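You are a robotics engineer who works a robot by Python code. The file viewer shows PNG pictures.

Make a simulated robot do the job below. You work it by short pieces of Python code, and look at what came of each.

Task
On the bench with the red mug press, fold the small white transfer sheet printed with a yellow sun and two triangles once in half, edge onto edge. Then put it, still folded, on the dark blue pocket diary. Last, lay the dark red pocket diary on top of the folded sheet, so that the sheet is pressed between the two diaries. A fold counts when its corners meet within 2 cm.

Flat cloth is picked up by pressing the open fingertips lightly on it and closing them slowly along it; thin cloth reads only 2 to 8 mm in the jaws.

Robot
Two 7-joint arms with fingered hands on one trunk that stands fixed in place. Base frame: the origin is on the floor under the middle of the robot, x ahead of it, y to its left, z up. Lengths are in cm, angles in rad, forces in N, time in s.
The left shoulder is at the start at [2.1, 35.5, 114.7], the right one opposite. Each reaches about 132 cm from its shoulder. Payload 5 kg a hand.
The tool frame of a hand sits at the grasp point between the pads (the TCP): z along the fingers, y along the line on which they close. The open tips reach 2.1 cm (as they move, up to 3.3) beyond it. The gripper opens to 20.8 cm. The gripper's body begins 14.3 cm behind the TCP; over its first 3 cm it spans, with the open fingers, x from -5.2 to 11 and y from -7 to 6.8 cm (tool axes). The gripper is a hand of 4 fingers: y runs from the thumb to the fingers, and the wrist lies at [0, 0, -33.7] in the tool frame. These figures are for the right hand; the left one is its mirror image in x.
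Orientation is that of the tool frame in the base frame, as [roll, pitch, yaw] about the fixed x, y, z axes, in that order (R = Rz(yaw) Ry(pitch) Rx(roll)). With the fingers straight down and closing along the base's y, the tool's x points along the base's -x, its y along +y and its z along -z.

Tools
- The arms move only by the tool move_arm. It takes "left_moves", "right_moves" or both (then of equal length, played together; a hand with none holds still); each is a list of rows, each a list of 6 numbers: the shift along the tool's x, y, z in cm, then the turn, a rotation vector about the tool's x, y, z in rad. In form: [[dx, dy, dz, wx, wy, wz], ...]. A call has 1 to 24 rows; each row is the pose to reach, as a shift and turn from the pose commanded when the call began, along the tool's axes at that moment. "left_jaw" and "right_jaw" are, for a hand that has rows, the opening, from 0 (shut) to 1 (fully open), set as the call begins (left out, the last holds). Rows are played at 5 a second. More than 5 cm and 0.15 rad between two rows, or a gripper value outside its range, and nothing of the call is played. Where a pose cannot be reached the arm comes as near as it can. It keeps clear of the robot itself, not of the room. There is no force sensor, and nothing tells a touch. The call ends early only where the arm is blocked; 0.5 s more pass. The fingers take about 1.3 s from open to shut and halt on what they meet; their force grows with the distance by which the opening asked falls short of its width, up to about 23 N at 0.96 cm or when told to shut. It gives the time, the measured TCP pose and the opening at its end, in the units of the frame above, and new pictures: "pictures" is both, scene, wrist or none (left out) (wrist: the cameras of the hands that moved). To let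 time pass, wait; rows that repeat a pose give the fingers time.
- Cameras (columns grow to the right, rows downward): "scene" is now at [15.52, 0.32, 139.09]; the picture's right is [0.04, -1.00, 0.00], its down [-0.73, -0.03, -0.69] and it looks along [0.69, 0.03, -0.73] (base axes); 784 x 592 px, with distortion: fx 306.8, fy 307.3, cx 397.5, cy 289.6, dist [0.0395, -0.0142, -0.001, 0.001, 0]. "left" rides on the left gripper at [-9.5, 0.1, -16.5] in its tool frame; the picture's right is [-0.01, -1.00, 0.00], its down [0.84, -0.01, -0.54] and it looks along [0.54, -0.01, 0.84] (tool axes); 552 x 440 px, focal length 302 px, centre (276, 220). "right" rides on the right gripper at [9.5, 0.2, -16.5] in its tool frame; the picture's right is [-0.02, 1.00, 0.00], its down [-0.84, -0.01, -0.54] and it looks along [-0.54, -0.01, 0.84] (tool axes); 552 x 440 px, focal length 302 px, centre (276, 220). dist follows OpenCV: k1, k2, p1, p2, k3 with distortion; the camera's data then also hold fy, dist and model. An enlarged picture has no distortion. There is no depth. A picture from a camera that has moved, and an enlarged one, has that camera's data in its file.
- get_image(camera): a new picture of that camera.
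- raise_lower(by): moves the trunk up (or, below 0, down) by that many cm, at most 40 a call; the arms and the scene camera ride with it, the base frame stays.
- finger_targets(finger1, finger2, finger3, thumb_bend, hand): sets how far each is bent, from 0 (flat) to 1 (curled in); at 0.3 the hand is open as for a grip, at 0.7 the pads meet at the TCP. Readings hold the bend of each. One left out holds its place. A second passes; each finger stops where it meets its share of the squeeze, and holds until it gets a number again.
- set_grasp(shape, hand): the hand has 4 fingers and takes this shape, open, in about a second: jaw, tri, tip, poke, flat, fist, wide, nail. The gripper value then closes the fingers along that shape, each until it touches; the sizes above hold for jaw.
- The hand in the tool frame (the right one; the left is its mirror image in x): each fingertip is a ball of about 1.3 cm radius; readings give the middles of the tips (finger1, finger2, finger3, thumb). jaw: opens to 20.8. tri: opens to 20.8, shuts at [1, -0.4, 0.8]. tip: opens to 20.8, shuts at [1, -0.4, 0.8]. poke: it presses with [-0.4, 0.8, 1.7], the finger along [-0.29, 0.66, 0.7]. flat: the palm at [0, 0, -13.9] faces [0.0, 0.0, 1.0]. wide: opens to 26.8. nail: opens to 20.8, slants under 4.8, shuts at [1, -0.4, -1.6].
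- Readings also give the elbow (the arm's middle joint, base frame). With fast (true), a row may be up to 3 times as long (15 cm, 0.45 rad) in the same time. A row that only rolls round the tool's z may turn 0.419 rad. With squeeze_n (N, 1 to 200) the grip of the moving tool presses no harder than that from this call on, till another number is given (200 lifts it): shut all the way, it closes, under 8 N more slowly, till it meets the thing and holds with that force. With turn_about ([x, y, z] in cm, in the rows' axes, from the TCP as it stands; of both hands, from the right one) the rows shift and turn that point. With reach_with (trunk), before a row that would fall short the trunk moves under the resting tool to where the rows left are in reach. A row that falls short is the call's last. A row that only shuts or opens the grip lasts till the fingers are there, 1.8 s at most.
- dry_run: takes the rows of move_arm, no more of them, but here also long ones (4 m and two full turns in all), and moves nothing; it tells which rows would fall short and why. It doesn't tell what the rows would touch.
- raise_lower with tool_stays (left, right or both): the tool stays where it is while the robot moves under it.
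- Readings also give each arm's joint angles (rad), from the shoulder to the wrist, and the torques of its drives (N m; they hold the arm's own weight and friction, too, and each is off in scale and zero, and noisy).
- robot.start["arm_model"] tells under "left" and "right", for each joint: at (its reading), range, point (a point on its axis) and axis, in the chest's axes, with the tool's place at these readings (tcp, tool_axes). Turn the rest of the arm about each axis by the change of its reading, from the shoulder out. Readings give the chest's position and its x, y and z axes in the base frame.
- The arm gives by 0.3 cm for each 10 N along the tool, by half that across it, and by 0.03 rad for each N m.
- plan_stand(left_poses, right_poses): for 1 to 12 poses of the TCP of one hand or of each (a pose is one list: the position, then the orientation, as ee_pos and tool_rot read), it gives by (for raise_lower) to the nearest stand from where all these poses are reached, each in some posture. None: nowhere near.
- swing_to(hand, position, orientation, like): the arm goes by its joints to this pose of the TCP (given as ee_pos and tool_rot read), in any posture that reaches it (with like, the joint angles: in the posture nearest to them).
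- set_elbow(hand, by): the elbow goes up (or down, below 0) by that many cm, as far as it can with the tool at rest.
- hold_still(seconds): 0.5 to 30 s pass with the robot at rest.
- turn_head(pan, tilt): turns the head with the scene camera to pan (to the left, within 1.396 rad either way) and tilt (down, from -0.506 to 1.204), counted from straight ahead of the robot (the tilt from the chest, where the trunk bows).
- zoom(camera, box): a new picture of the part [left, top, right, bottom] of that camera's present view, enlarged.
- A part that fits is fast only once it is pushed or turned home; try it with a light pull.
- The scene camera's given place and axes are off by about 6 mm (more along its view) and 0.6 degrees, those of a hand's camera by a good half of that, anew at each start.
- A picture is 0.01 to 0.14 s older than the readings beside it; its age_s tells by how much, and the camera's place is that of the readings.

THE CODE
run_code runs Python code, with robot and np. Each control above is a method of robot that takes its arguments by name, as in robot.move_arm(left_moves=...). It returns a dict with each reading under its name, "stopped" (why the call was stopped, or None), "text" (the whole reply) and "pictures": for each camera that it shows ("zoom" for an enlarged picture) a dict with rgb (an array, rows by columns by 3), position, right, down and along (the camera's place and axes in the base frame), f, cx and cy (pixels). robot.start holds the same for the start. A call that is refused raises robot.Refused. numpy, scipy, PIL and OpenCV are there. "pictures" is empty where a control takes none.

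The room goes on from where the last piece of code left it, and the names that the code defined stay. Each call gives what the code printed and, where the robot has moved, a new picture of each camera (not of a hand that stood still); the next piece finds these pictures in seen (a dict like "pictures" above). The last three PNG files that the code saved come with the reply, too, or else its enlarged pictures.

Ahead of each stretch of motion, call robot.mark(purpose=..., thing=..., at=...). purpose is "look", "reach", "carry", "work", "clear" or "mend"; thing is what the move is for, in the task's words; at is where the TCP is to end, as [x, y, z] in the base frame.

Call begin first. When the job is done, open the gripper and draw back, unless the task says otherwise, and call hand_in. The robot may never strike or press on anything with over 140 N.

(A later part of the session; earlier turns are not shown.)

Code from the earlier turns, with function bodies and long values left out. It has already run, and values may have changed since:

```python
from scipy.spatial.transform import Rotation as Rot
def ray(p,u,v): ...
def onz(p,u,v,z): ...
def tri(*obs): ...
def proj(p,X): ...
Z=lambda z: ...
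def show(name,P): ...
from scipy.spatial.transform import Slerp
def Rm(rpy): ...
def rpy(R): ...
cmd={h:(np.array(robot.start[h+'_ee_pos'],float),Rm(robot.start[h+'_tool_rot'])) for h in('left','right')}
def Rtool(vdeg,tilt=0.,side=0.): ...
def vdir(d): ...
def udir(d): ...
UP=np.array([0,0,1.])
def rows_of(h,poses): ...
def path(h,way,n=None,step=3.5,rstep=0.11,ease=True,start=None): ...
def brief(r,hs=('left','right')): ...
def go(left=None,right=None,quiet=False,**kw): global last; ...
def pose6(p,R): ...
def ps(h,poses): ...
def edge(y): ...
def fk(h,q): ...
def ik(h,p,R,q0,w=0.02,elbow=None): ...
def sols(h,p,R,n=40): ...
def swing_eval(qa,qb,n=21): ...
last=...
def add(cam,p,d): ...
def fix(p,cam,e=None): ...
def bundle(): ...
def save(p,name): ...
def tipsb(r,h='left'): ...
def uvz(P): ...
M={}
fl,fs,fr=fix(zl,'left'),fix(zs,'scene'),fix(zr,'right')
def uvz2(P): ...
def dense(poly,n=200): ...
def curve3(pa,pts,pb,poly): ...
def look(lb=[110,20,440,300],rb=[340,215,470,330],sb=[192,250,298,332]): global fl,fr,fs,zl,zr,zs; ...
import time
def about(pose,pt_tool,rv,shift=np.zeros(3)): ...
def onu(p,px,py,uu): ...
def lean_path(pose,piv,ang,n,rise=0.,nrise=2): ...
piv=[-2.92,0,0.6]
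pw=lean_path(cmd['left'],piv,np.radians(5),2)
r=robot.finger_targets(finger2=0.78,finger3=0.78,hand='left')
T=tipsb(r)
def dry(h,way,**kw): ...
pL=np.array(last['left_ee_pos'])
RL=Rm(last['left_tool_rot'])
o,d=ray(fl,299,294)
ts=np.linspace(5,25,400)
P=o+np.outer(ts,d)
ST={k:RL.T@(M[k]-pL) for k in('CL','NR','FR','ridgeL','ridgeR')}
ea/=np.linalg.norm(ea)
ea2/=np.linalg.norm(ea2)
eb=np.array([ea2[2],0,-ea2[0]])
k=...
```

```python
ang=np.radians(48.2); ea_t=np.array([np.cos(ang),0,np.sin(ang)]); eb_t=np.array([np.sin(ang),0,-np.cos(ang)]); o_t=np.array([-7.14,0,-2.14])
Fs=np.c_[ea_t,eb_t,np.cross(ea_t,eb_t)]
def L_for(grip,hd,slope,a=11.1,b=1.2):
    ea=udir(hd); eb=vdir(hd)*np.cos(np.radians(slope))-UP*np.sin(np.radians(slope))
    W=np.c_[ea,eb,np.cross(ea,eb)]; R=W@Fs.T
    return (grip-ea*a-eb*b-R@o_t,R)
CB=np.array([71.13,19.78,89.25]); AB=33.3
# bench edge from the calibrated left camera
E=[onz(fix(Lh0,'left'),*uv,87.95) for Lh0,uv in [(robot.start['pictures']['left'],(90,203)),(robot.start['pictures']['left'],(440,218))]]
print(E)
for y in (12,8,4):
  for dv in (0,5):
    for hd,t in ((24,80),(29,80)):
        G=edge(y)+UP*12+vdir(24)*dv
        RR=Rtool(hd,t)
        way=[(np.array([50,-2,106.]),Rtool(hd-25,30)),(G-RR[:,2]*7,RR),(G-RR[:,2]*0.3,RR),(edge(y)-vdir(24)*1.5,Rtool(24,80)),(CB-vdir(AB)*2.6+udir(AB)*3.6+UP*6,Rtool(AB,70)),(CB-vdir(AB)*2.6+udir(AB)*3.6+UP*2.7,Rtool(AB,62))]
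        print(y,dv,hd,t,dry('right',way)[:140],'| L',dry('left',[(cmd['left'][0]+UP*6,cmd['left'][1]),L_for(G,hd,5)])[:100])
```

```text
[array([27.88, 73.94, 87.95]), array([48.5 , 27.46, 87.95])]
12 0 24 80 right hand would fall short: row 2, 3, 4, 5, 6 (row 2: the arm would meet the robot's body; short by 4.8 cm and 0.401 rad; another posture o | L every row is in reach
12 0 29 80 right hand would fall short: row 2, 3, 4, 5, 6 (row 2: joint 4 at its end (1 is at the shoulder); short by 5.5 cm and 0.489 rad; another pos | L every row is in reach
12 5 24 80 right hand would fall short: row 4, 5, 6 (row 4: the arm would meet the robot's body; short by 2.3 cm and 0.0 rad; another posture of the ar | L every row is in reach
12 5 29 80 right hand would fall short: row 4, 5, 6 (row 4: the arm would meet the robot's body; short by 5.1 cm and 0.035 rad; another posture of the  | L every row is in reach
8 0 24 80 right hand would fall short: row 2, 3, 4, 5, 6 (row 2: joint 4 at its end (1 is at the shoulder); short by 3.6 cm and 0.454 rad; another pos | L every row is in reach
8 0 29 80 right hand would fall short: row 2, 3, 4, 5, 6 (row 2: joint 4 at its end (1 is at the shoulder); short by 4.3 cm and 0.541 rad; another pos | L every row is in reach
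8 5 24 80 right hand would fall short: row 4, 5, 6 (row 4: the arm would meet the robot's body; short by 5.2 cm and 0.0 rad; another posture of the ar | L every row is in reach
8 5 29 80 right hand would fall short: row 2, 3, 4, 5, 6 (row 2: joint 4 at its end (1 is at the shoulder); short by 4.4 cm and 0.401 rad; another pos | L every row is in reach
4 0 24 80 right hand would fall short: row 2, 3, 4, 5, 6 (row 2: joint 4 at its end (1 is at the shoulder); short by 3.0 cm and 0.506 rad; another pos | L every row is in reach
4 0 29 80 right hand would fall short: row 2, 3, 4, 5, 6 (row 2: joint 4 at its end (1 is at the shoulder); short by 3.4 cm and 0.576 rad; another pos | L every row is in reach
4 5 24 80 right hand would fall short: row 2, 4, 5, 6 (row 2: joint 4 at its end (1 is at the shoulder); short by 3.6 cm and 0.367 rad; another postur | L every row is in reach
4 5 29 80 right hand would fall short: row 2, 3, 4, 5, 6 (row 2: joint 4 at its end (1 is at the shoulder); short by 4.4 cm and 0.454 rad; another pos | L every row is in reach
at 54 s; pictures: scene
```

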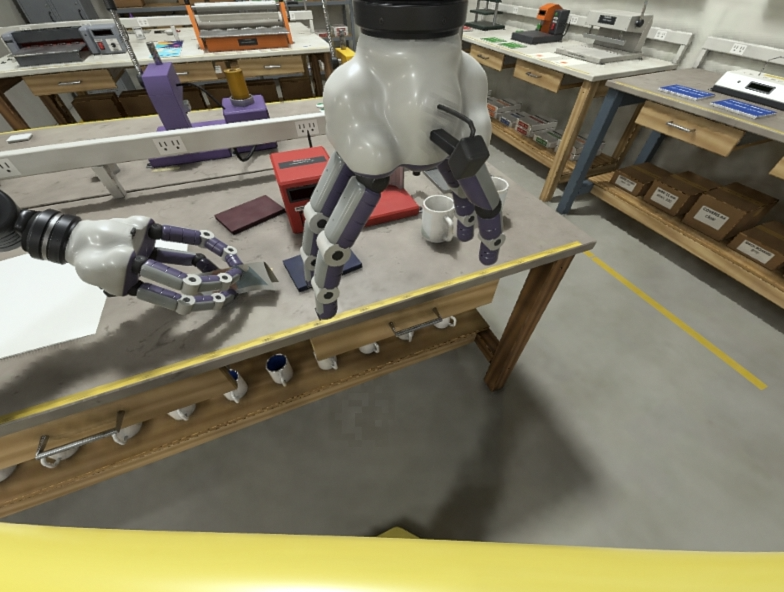

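```python
DZ=UP*9.5
for y in (14,10,6):
  for dv in (0,5):
    for hd,t in ((24,80),(24,70)):
        G=edge(y)+UP*12+vdir(24)*dv
        RR=Rtool(hd,t)
        way=[(np.array([50,-2,106.])+DZ*0.6,Rtool(hd-25,30)),(G-RR[:,2]*6,RR),(G-RR[:,2]*0.3,RR),(edge(y)-vdir(24)*1.5,Rtool(24,t)),(CB-vdir(AB)*2.6+udir(AB)*3.6+UP*6,Rtool(AB,70)),(CB-vdir(AB)*2.6+udir(AB)*3.6+UP*2.7,Rtool(AB,62))]
        way=[(p-DZ,R) for p,R in way]; pl_,Rl_=L_for(G,hd,5)
        print(y,dv,hd,t,dry('right',way)[:140],'| L',dry('left',[(pl_-DZ,Rl_)])[:100])
```

```text
14 0 24 80 right hand would fall short: row 2, 4, 5, 6 (row 2: the arm would meet the robot's body; short by 4.8 cm and 0.262 rad; another posture of t | L every row is in reach
14 0 24 70 right hand would fall short: row 5, 6 (row 5: the arm would meet the robot's body; short by 15.4 cm and 0.157 rad; another posture of the ar | L every row is in reach
14 5 24 80 right hand would fall short: row 4, 5, 6 (row 4: the arm would meet the robot's body; short by 12.7 cm and 0.0 rad; another posture of the a | L every row is in reach
14 5 24 70 right hand would fall short: row 5, 6 (row 5: the arm would meet the robot's body; short by 15.6 cm and 0.157 rad; another posture of the ar | L every row is in reach
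10 0 24 80 right hand would fall short: row 2, 3, 4, 5, 6 (row 2: joint 4 at its end (1 is at the shoulder); short by 4.9 cm and 0.367 rad; another pos | L every row is in reach
10 0 24 70 right hand would fall short: row 4, 5, 6 (row 4: the arm would meet the robot's body; short by 1.4 cm and 0.0 rad; another posture of the ar | L every row is in reach
10 5 24 80 right hand would fall short: row 3, 4, 5, 6 (row 3: the arm would meet the robot's body; short by 2.8 cm and 0.0 rad; another posture of the | L every row is in reach
10 5 24 70 right hand would fall short: row 4, 5, 6 (row 4: the arm would meet the robot's body; short by 1.6 cm and 0.0 rad; another posture of the ar | L every row is in reach
6 0 24 80 right hand would fall short: row 2, 3, 4, 5, 6 (row 2: joint 4 at its end (1 is at the shoulder); short by 6.0 cm and 0.506 rad; another pos | L every row is in reach
6 0 24 70 right hand would fall short: row 2, 3, 4, 5, 6 (row 2: joint 4 at its end (1 is at the shoulder); short by 4.2 cm and 0.314 rad; another pos | L every row is in reach
6 5 24 80 right hand would fall short: row 2, 3, 4, 5, 6 (row 2: the arm would meet the robot's body; short by 0.5 cm and 0.035 rad; another posture o | L every row is in reach
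6 5 24 70 right hand would fall short: row 4, 5, 6 (row 4: the arm would meet the robot's body; short by 6.3 cm and 0.0 rad; another posture of the ar | L every row is in reach
at 58 s; pictures: scene
```

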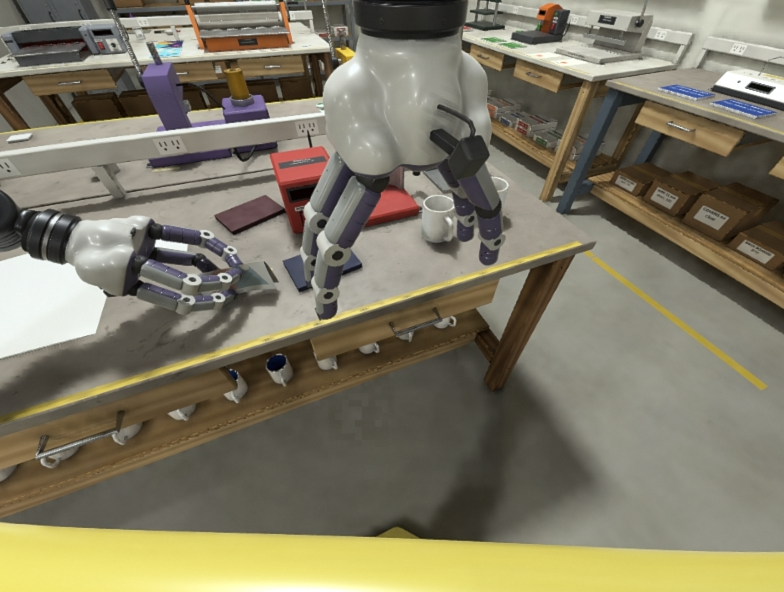

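```python
chest_p=np.array(last['chest position']); chest_R=np.array(last['chest axes']).T
qR=np.array(last['right_joint angles'])
Ed=np.array([48.5,27.46,87.95]); AE=23.9
def edgep(s): return Ed+udir(AE)*s
print([edgep(s) for s in (15,20,25)])
poses=dict(hand=(edgep(22)+UP*12+vdir(AE)*7,Rtool(24,80)),bench=(edgep(22)-vdir(AE)*1.5+UP*0.5,Rtool(24,80)),diary=(CB-vdir(AB)*2.6+udir(AB)*3.6+UP*2.7,Rtool(AB,62)))
for nm,(p,R) in poses.items():
    print(nm,p)
    S=sols('right',p,R,40); S.sort(key=lambda q:fk('right',q)[2][3][2])
    for q in S[::2]:
        pts=fk('right',q)[2]; print('  ',q,'elbow',pts[3],'wrist',pts[5])
```

```text
[array([54.58, 13.75, 87.95]), array([56.6 ,  9.17, 87.95]), array([58.63,  4.6 , 87.95])]
hand [63.81 10.18 99.95]
   [ 0.07 -0.35 -0.71  2.33  2.75  1.18 -0.01] elbow [  8.08 -15.63  68.  ] wrist [ 33.48  -3.33 105.81]
   [ 0.56  0.08 -1.    2.33  2.81  1.43  0.66] elbow [ 30.83 -36.61  72.47] wrist [ 33.48  -3.33 105.81]
   [ 0.76  0.19 -1.15  2.33 -0.27 -1.51 -2.24] elbow [ 38.17 -41.94  79.1 ] wrist [ 33.48  -3.33 105.81]
   [ 1.09  0.29 -1.41  2.33 -0.16 -1.58 -1.89] elbow [ 46.63 -46.56  92.24] wrist [ 33.48  -3.33 105.81]
   [ 1.49  0.29 -1.72  2.33 -0.   -1.62 -1.49] elbow [ 51.72 -46.65 109.8 ] wrist [ 33.48  -3.33 105.8 ]
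   [ 2.33 -0.16 -2.34  2.33 -2.81  1.43  2.66] elbow [ 40.06 -24.87 147.27] wrist [ 33.48  -3.33 105.81]
   [ 2.33 -0.16 -2.34  2.33 -2.81  1.43  2.66] elbow [ 40.06 -24.87 147.27] wrist [ 33.48  -3.33 105.81]
   [ 2.52 -0.35 -2.43  2.33  0.38 -1.33 -0.21] elbow [ 31.76 -15.64 151.32] wrist [ 33.48  -3.33 105.8 ]
bench [56.04  6.74 88.45]
   [ 0.16  0.17 -1.01  2.4  -0.57 -1.18 -2.54] elbow [ 11.88 -40.94  64.87] wrist [25.71 -6.77 94.31]
   [ 0.38  0.28 -1.18  2.4   2.58  1.31  0.83] elbow [ 21.63 -46.22  68.74] wrist [25.71 -6.78 94.31]
   [ 0.41  0.29 -1.21  2.4  -0.56 -1.34 -2.27] elbow [ 23.22 -46.89  69.62] wrist [25.71 -6.77 94.31]
   [-0.41 -0.35 -0.67  2.41 -0.29 -0.81  2.85] elbow [-13.97 -15.73  70.41] wrist [25.71 -6.77 94.31]
   [ 0.47  0.31 -1.25  2.4  -0.56 -1.37 -2.22] elbow [ 25.35 -47.73  70.9 ] wrist [25.71 -6.77 94.31]
   [ 0.86  0.37 -1.57  2.41  2.67  1.56  1.27] elbow [ 38.93 -50.54  82.66] wrist [25.71 -6.78 94.31]
   [ 1.23  0.32 -1.87  2.41 -0.34 -1.72 -1.52] elbow [ 48.41 -48.03  97.13] wrist [25.71 -6.77 94.3 ]
   [ 1.88 -0.08 -2.34  2.41  0.08 -1.83 -0.71] elbow [ 51.19 -28.84 127.31] wrist [25.71 -6.78 94.3 ]
   [ 2.13 -0.35 -2.47  2.41  0.28 -1.76 -0.31] elbow [ 43.65 -15.73 137.01] wrist [25.71 -6.78 94.3 ]
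diary [70.93 15.34 91.95]
   [ 0.91  0.19 -1.09  2.08  0.23 -1.4  -2.33] elbow [ 43.   -42.09  84.8 ] wrist [ 46.05  -1.   107.78]
   [ 1.21  0.3  -1.37  2.08 -2.81  1.31  1.14] elbow [ 48.84 -46.98  97.55] wrist [ 46.06  -1.01 107.78]
   [ 1.21  0.3  -1.37  2.08 -2.81  1.31  1.14] elbow [ 48.84 -46.98  97.55] wrist [ 46.06  -1.01 107.78]
   [ 1.21  0.3  -1.37  2.08 -2.81  1.31  1.14] elbow [ 48.84 -46.98  97.55] wrist [ 46.06  -1.01 107.78]
   [ 1.35  0.32 -1.5   2.08  0.36 -1.26 -1.86] elbow [ 50.48 -47.81 103.82] wrist [ 46.05  -1.01 107.78]
   [ 2.15  0.04 -2.27  2.08 -2.76  0.9   2.24] elbow [ 46.08 -34.77 140.74] wrist [ 46.06  -1.01 107.79]
at 58 s; pictures: none, as the robot has not moved
```

```python
dia=[(CB-vdir(AB)*2.6+udir(AB)*3.6+UP*6,Rtool(AB,60)),(CB-vdir(AB)*2.6+udir(AB)*3.6+UP*2.7,Rtool(AB,60))]
for hd,t,G in ((40,80,np.array([62,14,102.])),(50,80,np.array([62,16,102.])),(40,72,np.array([62,14,102.])),(33,70,np.array([64,14,102.]))):
    RR=Rtool(hd,t)
    print('L',dry('left',[(cmd['left'][0]+UP*6,cmd['left'][1]),L_for(G,hd,5)])[:100])
    for s,tb in ((16,60),(20,60),(24,60),(20,70),(17,70)):
        way=[(G-RR[:,2]*6,RR),(G-RR[:,2]*0.3,RR),(edgep(s)-vdir(AE)*1.0+UP*5,Rtool(AE,tb)),(edgep(s)-vdir(AE)*1.0+UP*0.7,Rtool(AE,tb))]+dia
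        print(hd,t,s,tb,dry('right',way)[:150])
```

```text
L every row is in reach
40 80 16 60 right hand would fall short: row 1, 2, 3 (row 1: joint 4, 5 at its end (1 is at the shoulder); short by 1.5 cm and 0.175 rad; another posture of the a
40 80 20 60 right hand would fall short: row 1, 2, 3 (row 1: joint 4, 5 at its end (1 is at the shoulder); short by 1.5 cm and 0.175 rad; another posture of the a
40 80 24 60 right hand would fall short: row 1, 2, 3 (row 1: joint 4, 5 at its end (1 is at the shoulder); short by 1.5 cm and 0.175 rad; another posture of the a
40 80 20 70 right hand would fall short: row 1, 2, 3 (row 1: joint 4, 5 at its end (1 is at the shoulder); short by 1.5 cm and 0.175 rad; another posture of the a
40 80 17 70 right hand would fall short: row 1, 2, 3 (row 1: joint 4, 5 at its end (1 is at the shoulder); short by 1.5 cm and 0.175 rad; another posture of the a
L every row is in reach
50 80 16 60 right hand would fall short: row 1, 2, 3 (row 1: joint 4, 5 at its end (1 is at the shoulder); short by 2.2 cm and 0.279 rad; another posture of the a
50 80 20 60 right hand would fall short: row 1, 2, 3 (row 1: joint 4, 5 at its end (1 is at the shoulder); short by 2.2 cm and 0.279 rad; another posture of the a
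50 80 24 60 right hand would fall short: row 1, 2, 3 (row 1: joint 4, 5 at its end (1 is at the shoulder); short by 2.2 cm and 0.279 rad; another posture of the a
50 80 20 70 right hand would fall short: row 1, 2, 3, 4, 5 (row 1: joint 4, 5 at its end (1 is at the shoulder); short by 2.2 cm and 0.279 rad; another posture of
50 80 17 70 right hand would fall short: row 1, 2, 3, 4, 5 (row 1: joint 4, 5 at its end (1 is at the shoulder); short by 2.2 cm and 0.279 rad; another posture of
L every row is in reach
40 72 16 60 every row is in reach
40 72 20 60 every row is in reach
40 72 24 60 every row is in reach
40 72 20 70 right hand would fall short: row 3 (row 3: joint 5 at its end (1 is at the shoulder); short by 10.9 cm and 0.279 rad; another posture of the arm reach
40 72 17 70 every row is in reach
L every row is in reach
33 70 16 60 every row is in reach
33 70 20 60 every row is in reach
33 70 24 60 every row is in reach
33 70 20 70 every row is in reach
33 70 17 70 every row is in reach
at 63 s; pictures: scene
```

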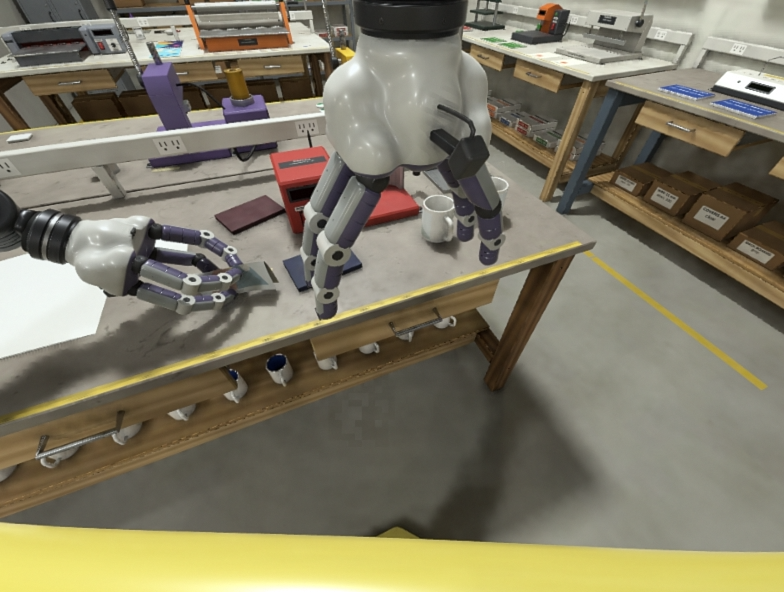

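```python
G=np.array([64.5,14,104.]); HD=33.; SL=10
RR=Rtool(HD,70); Lt=L_for(G,HD,SL); print(Lt)
N=20
mid=(cmd['left'][0]+UP*6+(Lt[0]-cmd['left'][0])*0.15,Slerp([0,1],Rot.from_matrix([cmd['left'][1],Lt[1]]))(0.15).as_matrix())
pL_=path('left',[mid,Lt],n=N); Rpre=(G-RR[:,2]*6,RR); pR_=path('right',[Rpre],n=N)
def maxstep(ps,h):
    W=[cmd[h]]+ps; return max(np.linalg.norm(W[i+1][0]-W[i][0]) for i in range(len(ps))),max(Rot.from_matrix(W[i][1].T@W[i+1][1]).magnitude() for i in range(len(ps)))
print(maxstep(pL_,'left'),maxstep(pR_,'right'))
print(robot.dry_run(left_moves=rows_of('left',pL_),right_moves=rows_of('right',pR_))['text'])
sheet_t=np.array([o_t+ea_t*a+eb_t*b for a in(0,5,10,15) for b in(0,7.5)])
handL=np.array([[x,y,z] for x in(-5.6,5.6) for y in(-7.5,7.5) for z in(-8,-22)]+[[-13,0,-17],[0,8,-34],[0,-8,-34],[8,0,-34],[-8,0,-34]])
for i in range(0,N,2):
    (a,Ra),(b,Rb)=pL_[i+1],pR_[i+1]
    Sx=a+sheet_t@Ra.T; Hx=a+handL@Ra.T; Tx=b+np.array([[x,y,0.8] for x in(-2.9,2.9) for y in(-11.7,-5,5,11.7)])@Rb.T
    print(i+1,'sheet low',Sx[:,2].min().round(1),'hand low',Hx[:,2].min().round(1),'R tips-sheet',np.linalg.norm(Sx[:,None]-Tx[None],axis=2).min().round(1))
print(robot.dry_run(left_moves=rows_of('left',pL_+[Lt]*3),right_moves=rows_of('right',pR_+path('right',[(G-RR[:,2]*0.4,RR)],n=3,start=Rpre)))['text'])
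print(dry('right',pR_[1::2]+[(G-RR[:,2]*0.4,RR),(edgep(18)-vdir(AE)*1.0+UP*5,Rtool(AE,68)),(edgep(18)-vdir(AE)*1.0+UP*0.7,Rtool(AE,68)),(edgep(18)+UP*6,Rtool(AE,65))]+dia))
```

```text
(array([ 64.14,  19.43, 103.53]), array([[ 0.98,  0.15, -0.14],
       [-0.16,  0.09, -0.98],
       [-0.13,  0.98,  0.12]]))
(np.float64(2.801615205727336), 0.11212527240338667) (np.float64(1.1394709153733817), 0.12795732919877761)
every row is in reach
left fingertips at the last pose, as now bent (base frame): [[61.4, 19.5, 105.4], [67.2, 19.1, 104.4], [66.8, 18.7, 102.0], [61.1, 19.2, 102.9]]
right fingertips at the last pose, as now bent (base frame): [[58.7, 6.7, 94.9], [55.6, 11.6, 94.9], [62.2, 15.9, 116.7], [65.3, 11.0, 116.8]]
1 sheet low 89.8 hand low 93.2 R tips-sheet 27.5
3 sheet low 94.8 hand low 97.7 R tips-sheet 25.6
5 sheet low 96.6 hand low 97.5 R tips-sheet 23.1
7 sheet low 97.9 hand low 96.8 R tips-sheet 19.5
9 sheet low 99.2 hand low 96.2 R tips-sheet 16.3
11 sheet low 100.6 hand low 95.8 R tips-sheet 13.0
13 sheet low 101.9 hand low 95.6 R tips-sheet 10.2
15 sheet low 103.1 hand low 95.0 R tips-sheet 8.1
17 sheet low 103.0 hand low 92.5 R tips-sheet 6.8
19 sheet low 102.9 hand low 91.7 R tips-sheet 6.3
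every row is in reach
left fingertips at the last pose, as now bent (base frame): [[61.4, 19.5, 105.4], [67.2, 19.1, 104.4], [66.8, 18.7, 102.0], [61.1, 19.2, 102.9]]
right fingertips at the last pose, as now bent (base frame): [[63.1, 9.6, 93.0], [60.0, 14.5, 93.0], [66.6, 18.8, 114.8], [69.7, 13.9, 114.9]]
every row is in reach
at 66 s; pictures: scene
```

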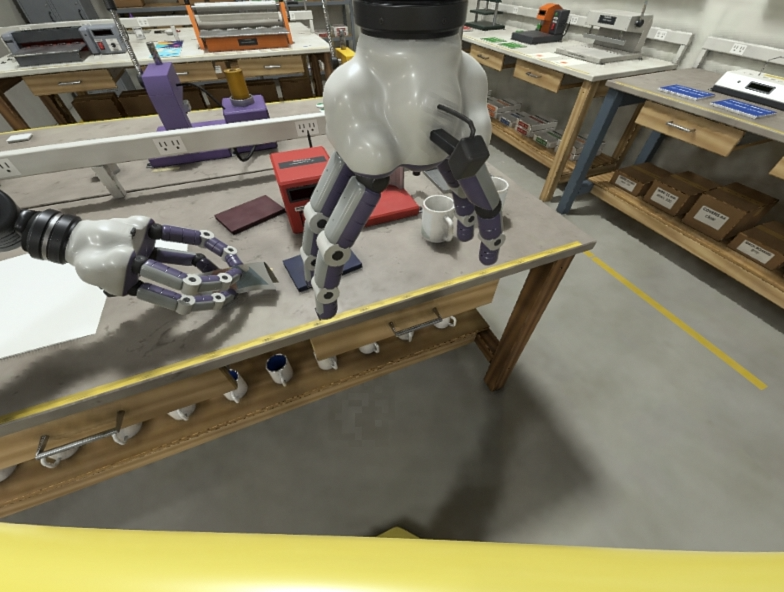

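```python
G=np.array([64.5,14,104.5]); SL=8
Lt=L_for(G,HD,SL)
mid=(cmd['left'][0]+UP*6+(Lt[0]-cmd['left'][0])*0.15,Slerp([0,1],Rot.from_matrix([cmd['left'][1],Lt[1]]))(0.15).as_matrix())
pL_=path('left',[mid,Lt],n=N); Rpre=(G-RR[:,2]*5.5,RR); pR_=path('right',[Rpre],n=N)
d=robot.dry_run(left_moves=rows_of('left',pL_),right_moves=rows_of('right',pR_))['text']; print(d[:200])
if d.startswith('every'):
    robot.mark(purpose='carry',thing='small white transfer sheet',at=[float(x) for x in Lt[0]])
    r=go(left=pL_,right=pR_,right_jaw=0.36)
    time.sleep(1.0)
```

```text
every row is in reach
left fingertips at the last pose, as now bent (base frame): [[61.4, 19.5, 105.9], [67.2, 19.1, 105.1], [66.8, 18.8, 102.6], [61.1, 19.2, 103.4]]
right fingertips at the last pose
t 74.0 stopped None
left pos [ 64.24  19.45 104.04] err [ 0.09  0.02 -0.08] rerr [-2. -6.  2.] open 1.01 bend [0.7, 0.71, 0.71, 0.69]
  tips [[-2.92, 1.43, 0.58], [2.93, 1.28, 0.03], [2.85, -1.2, 0.02], [-2.98, -1.11, 0.54]] 
  tips base [[61.45, 19.47, 105.81], [67.26, 19.04, 105.02], [66.9, 18.87, 102.57], [61.11, 19.32, 103.29]]
  q [1.239, 1.04, -1.393, 1.686, -0.024, 1.1, 1.52] tq [55.48, 7.23, 33.59, 8.46, 4.02, 1.09, -0.01] elbow [29.68, 77.5, 105.67]
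right pos [ 60.15  11.15 106.35] err [-0.02 -0.04 -0.03] rerr [ 1. -3. -0.] open 7.43 bend [0.56, 0.56, 0.56, 0.56]
  tips [[2.94, 4.99, 0.85], [-2.93, 4.99, 0.82], [-2.94, -5.03, 0.68], [2.82, -4.95, 0.93]] 
  tips base [[61.0, 8.2, 101.37], [57.76, 13.1, 101.38], [60.52, 14.9, 110.85], [63.84, 10.19, 110.68]]
  q [2.41, 0.134, -2.159, 2.386, -2.705, 1.079, 2.334] tq [41.45, 10.77, 8.85, -20.84, -2.59, 3.14, -0.12] elbow [37.47, -39.22, 151.41]
at 74 s; pictures: scene, right, left
```

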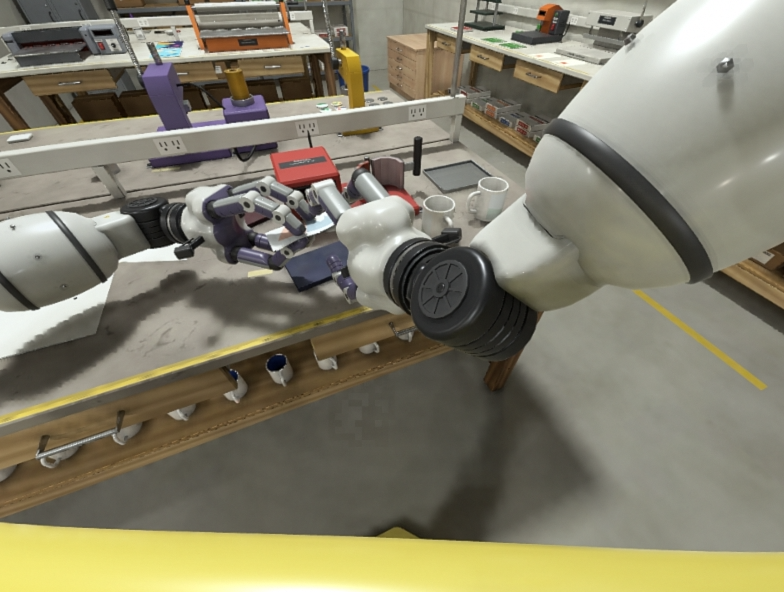

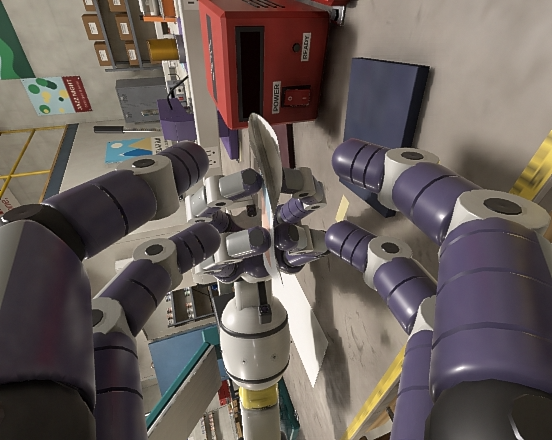

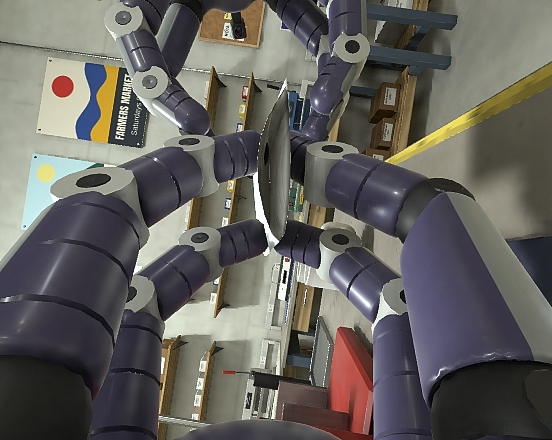

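```python
look(lb=[200,55,350,275],rb=[190,100,360,290],sb=[250,180,370,270])
```

```text
at 76 s; pictures: a.png, b.png, c.png
```

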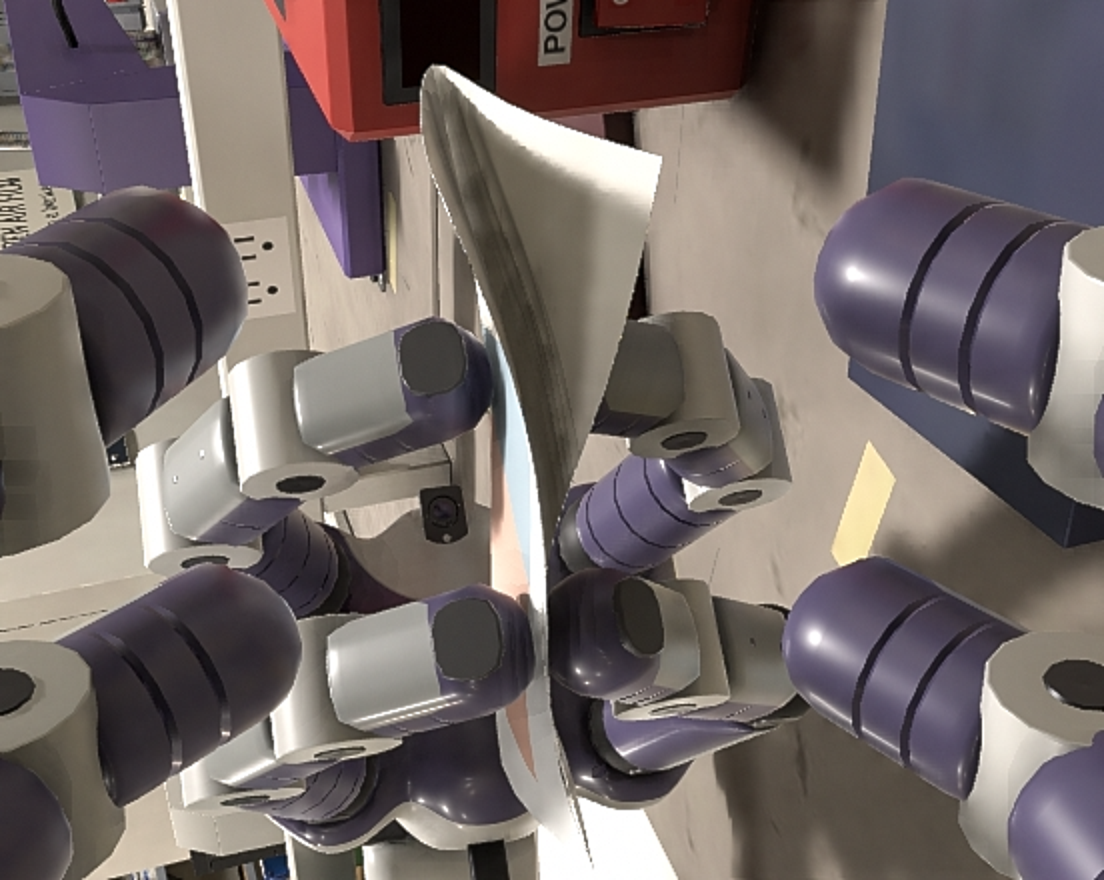

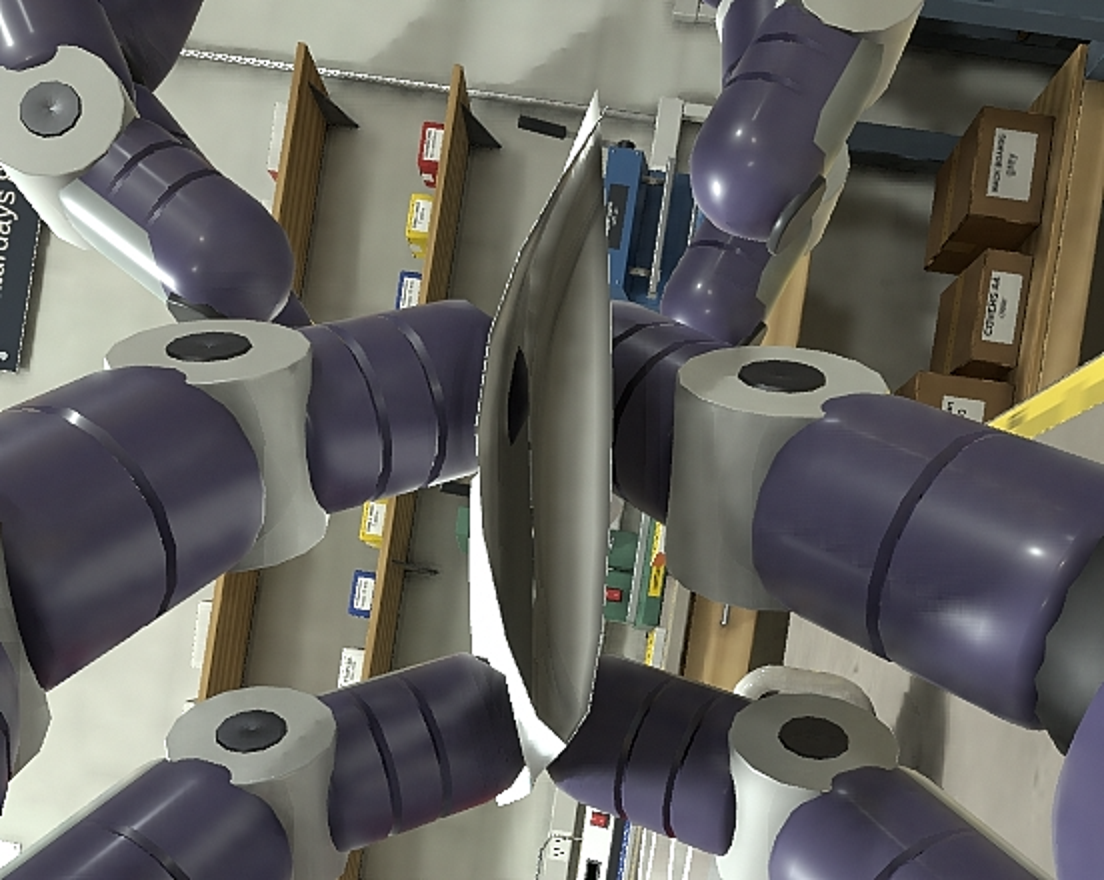

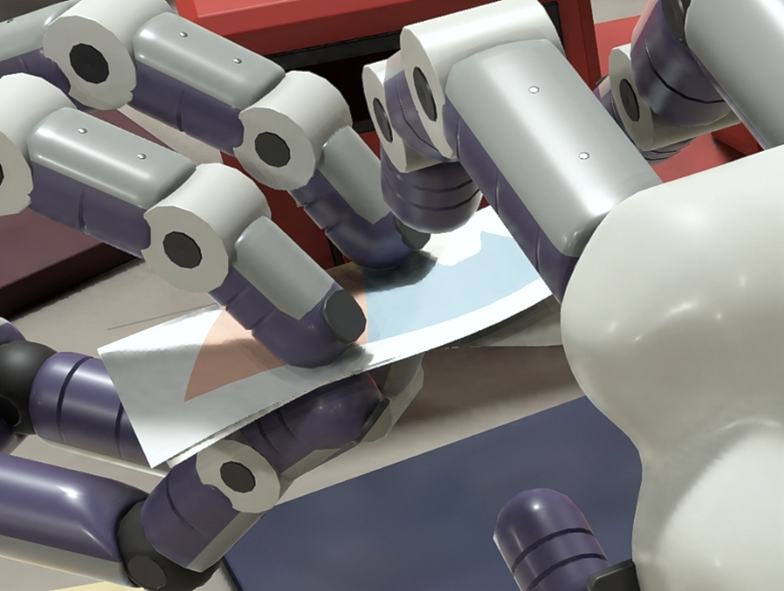

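```python
pL=np.array(last['left_ee_pos']);RL=Rm(last['left_tool_rot'])
pR=np.array(last['right_ee_pos']);RRm=Rm(last['right_tool_rot'])
for k,v in ST.items():
    P=pL+RL@v; print(k,P,'R px',2*proj(fr,P),'S px',proj(fs,P),'in R tool',RRm.T@(P-pR))
TL=tipsb(last); print('L tips in R tool',(TL-pR)@RRm)
x,e=tri((fs,151,468),(fl,298.5,45),(fr,296.5,434)); print('CL top',x,e,RRm.T@(x-pR))
x,e=tri((fs,100,350),(fl,282,372)); print('ridgeL',x,e,RRm.T@(x-pR))
topR=np.array([(424,100),(435,180),(470,265),(505,360),(530,450),(543,560),(546,640),(553,730),(575,810),(593,868)])/2
for x in curve3(fs,[(250,420),(330,381),(400,358),(470,334),(545,298)],fr,topR): print('top edge',RRm.T@(x-pR))
```

```text
CL [ 57.54  22.7  104.36] R px [575.03 853.63] S px [163.57 448.69] in R tool [-11.1    0.47   4.56]
NR [ 65.44  10.99 106.76] R px [416.82 196.74] S px [630.51 214.99] in R tool [ 3.03 -1.87  3.94]
FR [ 65.57  10.3  103.53] R px [624.18 134.81] S px [667.11 307.15] in R tool [3.68 1.26 4.79]
ridgeL [ 63.28  26.81 102.58] R px [543.36 656.51] S px [101.01 369.5 ] in R tool [-11.4   -0.26  11.81]
ridgeR [ 71.32  14.37 104.16] R px [454.63  55.18] S px [559.79 180.85] in R tool [ 3.42 -1.74 11.19]
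L tips in R tool [[-6.25 -1.41  5.49]
 [-2.72 -2.25 10.11]
 [-2.77  0.19 10.57]
 [-6.31  1.08  6.  ]]
CL top [ 57.3   23.12 103.94] [0.05, 0.1, 0.09] [-11.57   0.86   4.74]
ridgeL [ 63.33  26.65 103.27] [0.01, 0.01] [-11.23  -0.89  11.53]
top edge [-8.79  0.33  4.11]
top edge [-6.44  0.    4.09]
top edge [-4.48 -0.06  3.86]
top edge [-2.46 -0.14  3.66]
top edge [-0.15 -0.46  3.57]
at 76 s; pictures: none, as the robot has not moved
```

```python
tgt=cmd['right'][0]+RR@np.array([-0.1,-0.25,4.9])
robot.mark(purpose='reach',thing='small white transfer sheet',at=[float(x) for x in tgt])
r=go(right=path('right',[(tgt,RR)],n=5),right_jaw=0.25)
if not r['stopped']:
    r=go(right=[(tgt,RR)],right_jaw=0.0,squeeze_n=12)
time.sleep(1.0)
look(lb=[200,55,350,275],rb=[170,100,380,330],sb=[250,180,370,270])
```

```text
t 77.3 stopped None
right pos [ 63.94  13.93 105.16] err [-0.1   0.11  0.22] rerr [ 2. -2.  0.] open 5.13 bend [0.6, 0.6, 0.6, 0.6]
  tips [[2.91, 3.75, 0.79], [-2.91, 3.76, 0.81], [-2.93, -3.81, 0.78], [2.92, -3.85, 0.81]] 
  tips base [[65.08, 11.2, 101.36], [61.91, 16.09, 101.35], [64.04, 17.49, 108.48], [67.27, 12.61, 108.5]]
  q [2.354, 0.099, -2.169, 2.281, -2.721, 1.04, 2.307] tq [45.36, 11.6, 10.52, -21.08, -2.75, 3.2, -0.06] elbow [39.73, -37.62, 149.07]
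t 79.1 stopped None
right pos [ 63.98  13.75 105.07] err [-0.06 -0.07  0.13] rerr [-0. -3. -0.] open 0.81 bend [0.69, 0.68, 0.69, 0.68]
  tips [[2.94, 1.44, 0.91], [-2.94, 1.62, 0.96], [-2.83, -1.57, 0.81], [2.9, -1.81, 0.85]] 
  tips base [[65.89, 11.49, 103.4], [62.66, 16.4, 103.22], [63.52, 16.83, 106.27], [66.75, 12.1, 106.48]]
  q [2.354, 0.099, -2.171, 2.283, -2.723, 1.04, 2.307] tq [46.28, 12.1, 10.26, -21.78, -3.1, 3.45, -0.04] elbow [39.7, -37.57, 149.19]
at 80 s; pictures: scene, right, a.png, b.png, c.png
```

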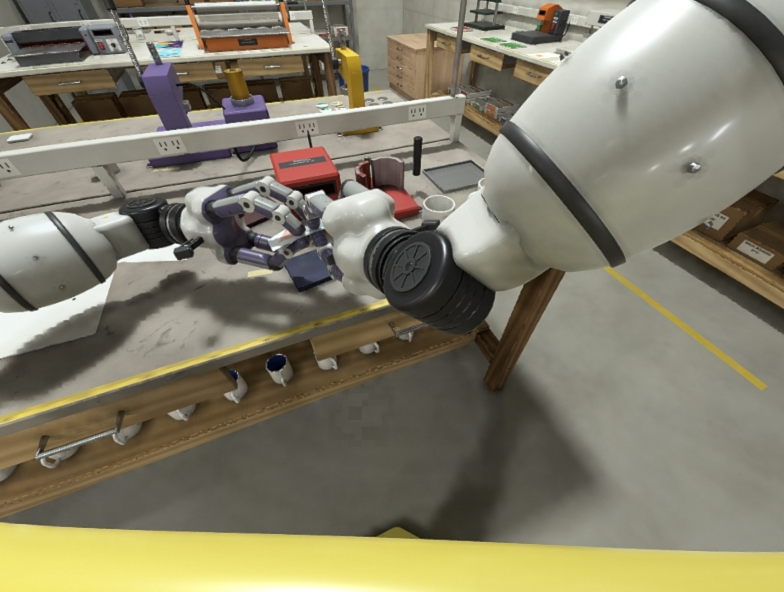

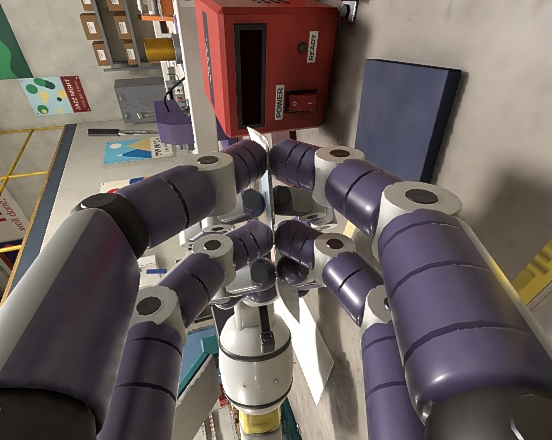

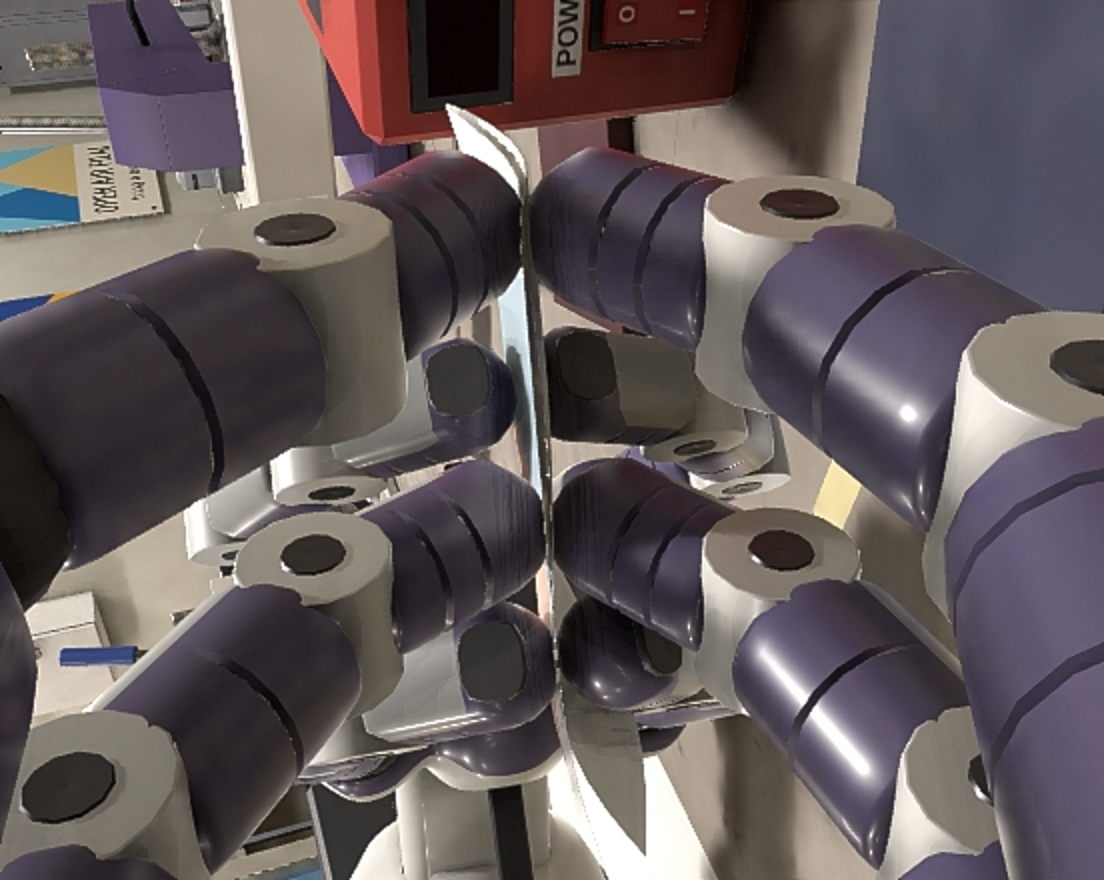

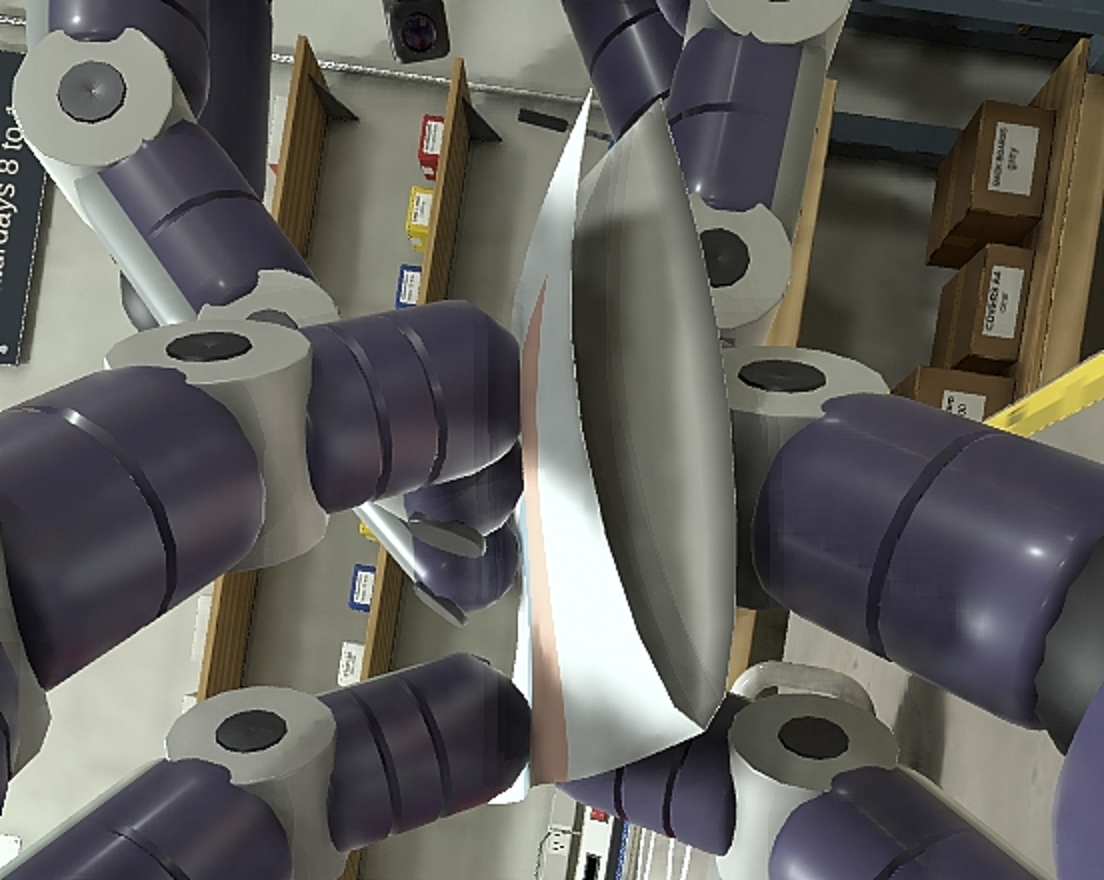

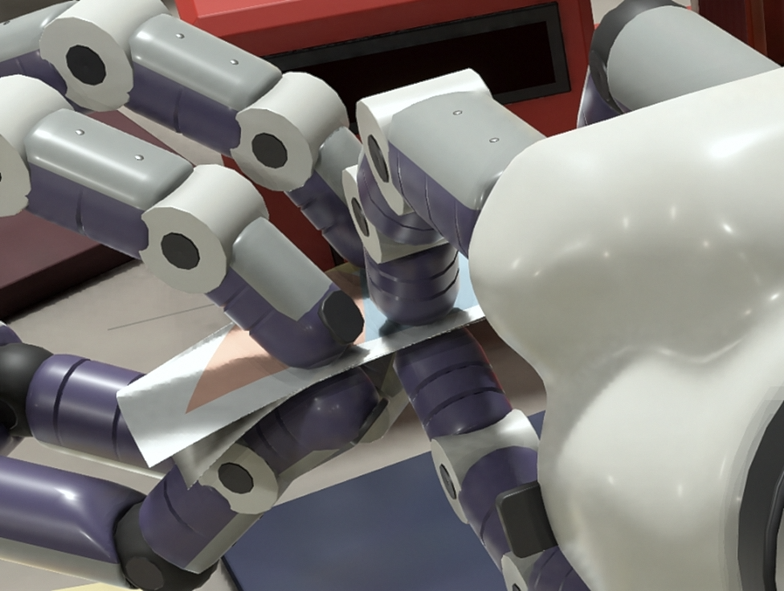

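```python
def on_tool_x(p,px,py,pos,R,xx):
    o,d=ray(p,px,py); o=R.T@(o-pos); d=R.T@d; return o+d*((xx-o[0])/d[0])
pR=np.array(last['right_ee_pos']);RRm=Rm(last['right_tool_rot'])
print('distal hub',on_tool_x(fr,400,101.5,pR,RRm,4.4),'middle hub',on_tool_x(fr,548,182,pR,RRm,4.5),'upper distal',on_tool_x(fr,147.5,114.5,pR,RRm,4.4))
p0,R0_=cmd['left']
tgt=p0+R0_@(-6.3*ea_t+0.3*eb_t)
pl_=[(p0,R0_)]*3+path('left',[(tgt,R0_)],n=5)
print(dry('left',pl_))
robot.mark(purpose='work',thing='small white transfer sheet',at=[float(x) for x in tgt])
r=go(left=pl_,left_jaw=0.22)
time.sleep(1.0)
look(lb=[180,55,370,275],rb=[170,100,380,350],sb=[240,180,360,270])
```

```text
distal hub [ 4.4   3.22 -3.06] middle hub [ 4.5  5.1 -7.5] upper distal [ 4.4  -2.91 -3.78]
every row is in reach
t 82.8 stopped None
left pos [ 60.93  24.74 104.09] err [-0.04 -0.14  0.01] rerr [-2. -1.  2.] open 4.68 bend [0.61, 0.61, 0.61, 0.61]
  tips [[-2.87, 3.63, 0.9], [2.89, 3.6, 0.78], [2.91, -3.51, 0.81], [-2.9, -3.54, 0.79]] 
  tips base [[58.4, 24.59, 108.06], [64.07, 23.8, 107.43], [63.26, 23.21, 100.4], [57.56, 24.14, 100.96]]
  q [1.211, 1.15, -1.377, 1.737, -0.014, 1.154, 1.51] tq [50.53, 10.34, 33.95, 6.85, 3.9, 1.04, -0.05] elbow [24.6, 80.55, 107.02]
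at 83 s; pictures: scene, left, a.png, b.png, c.png
```

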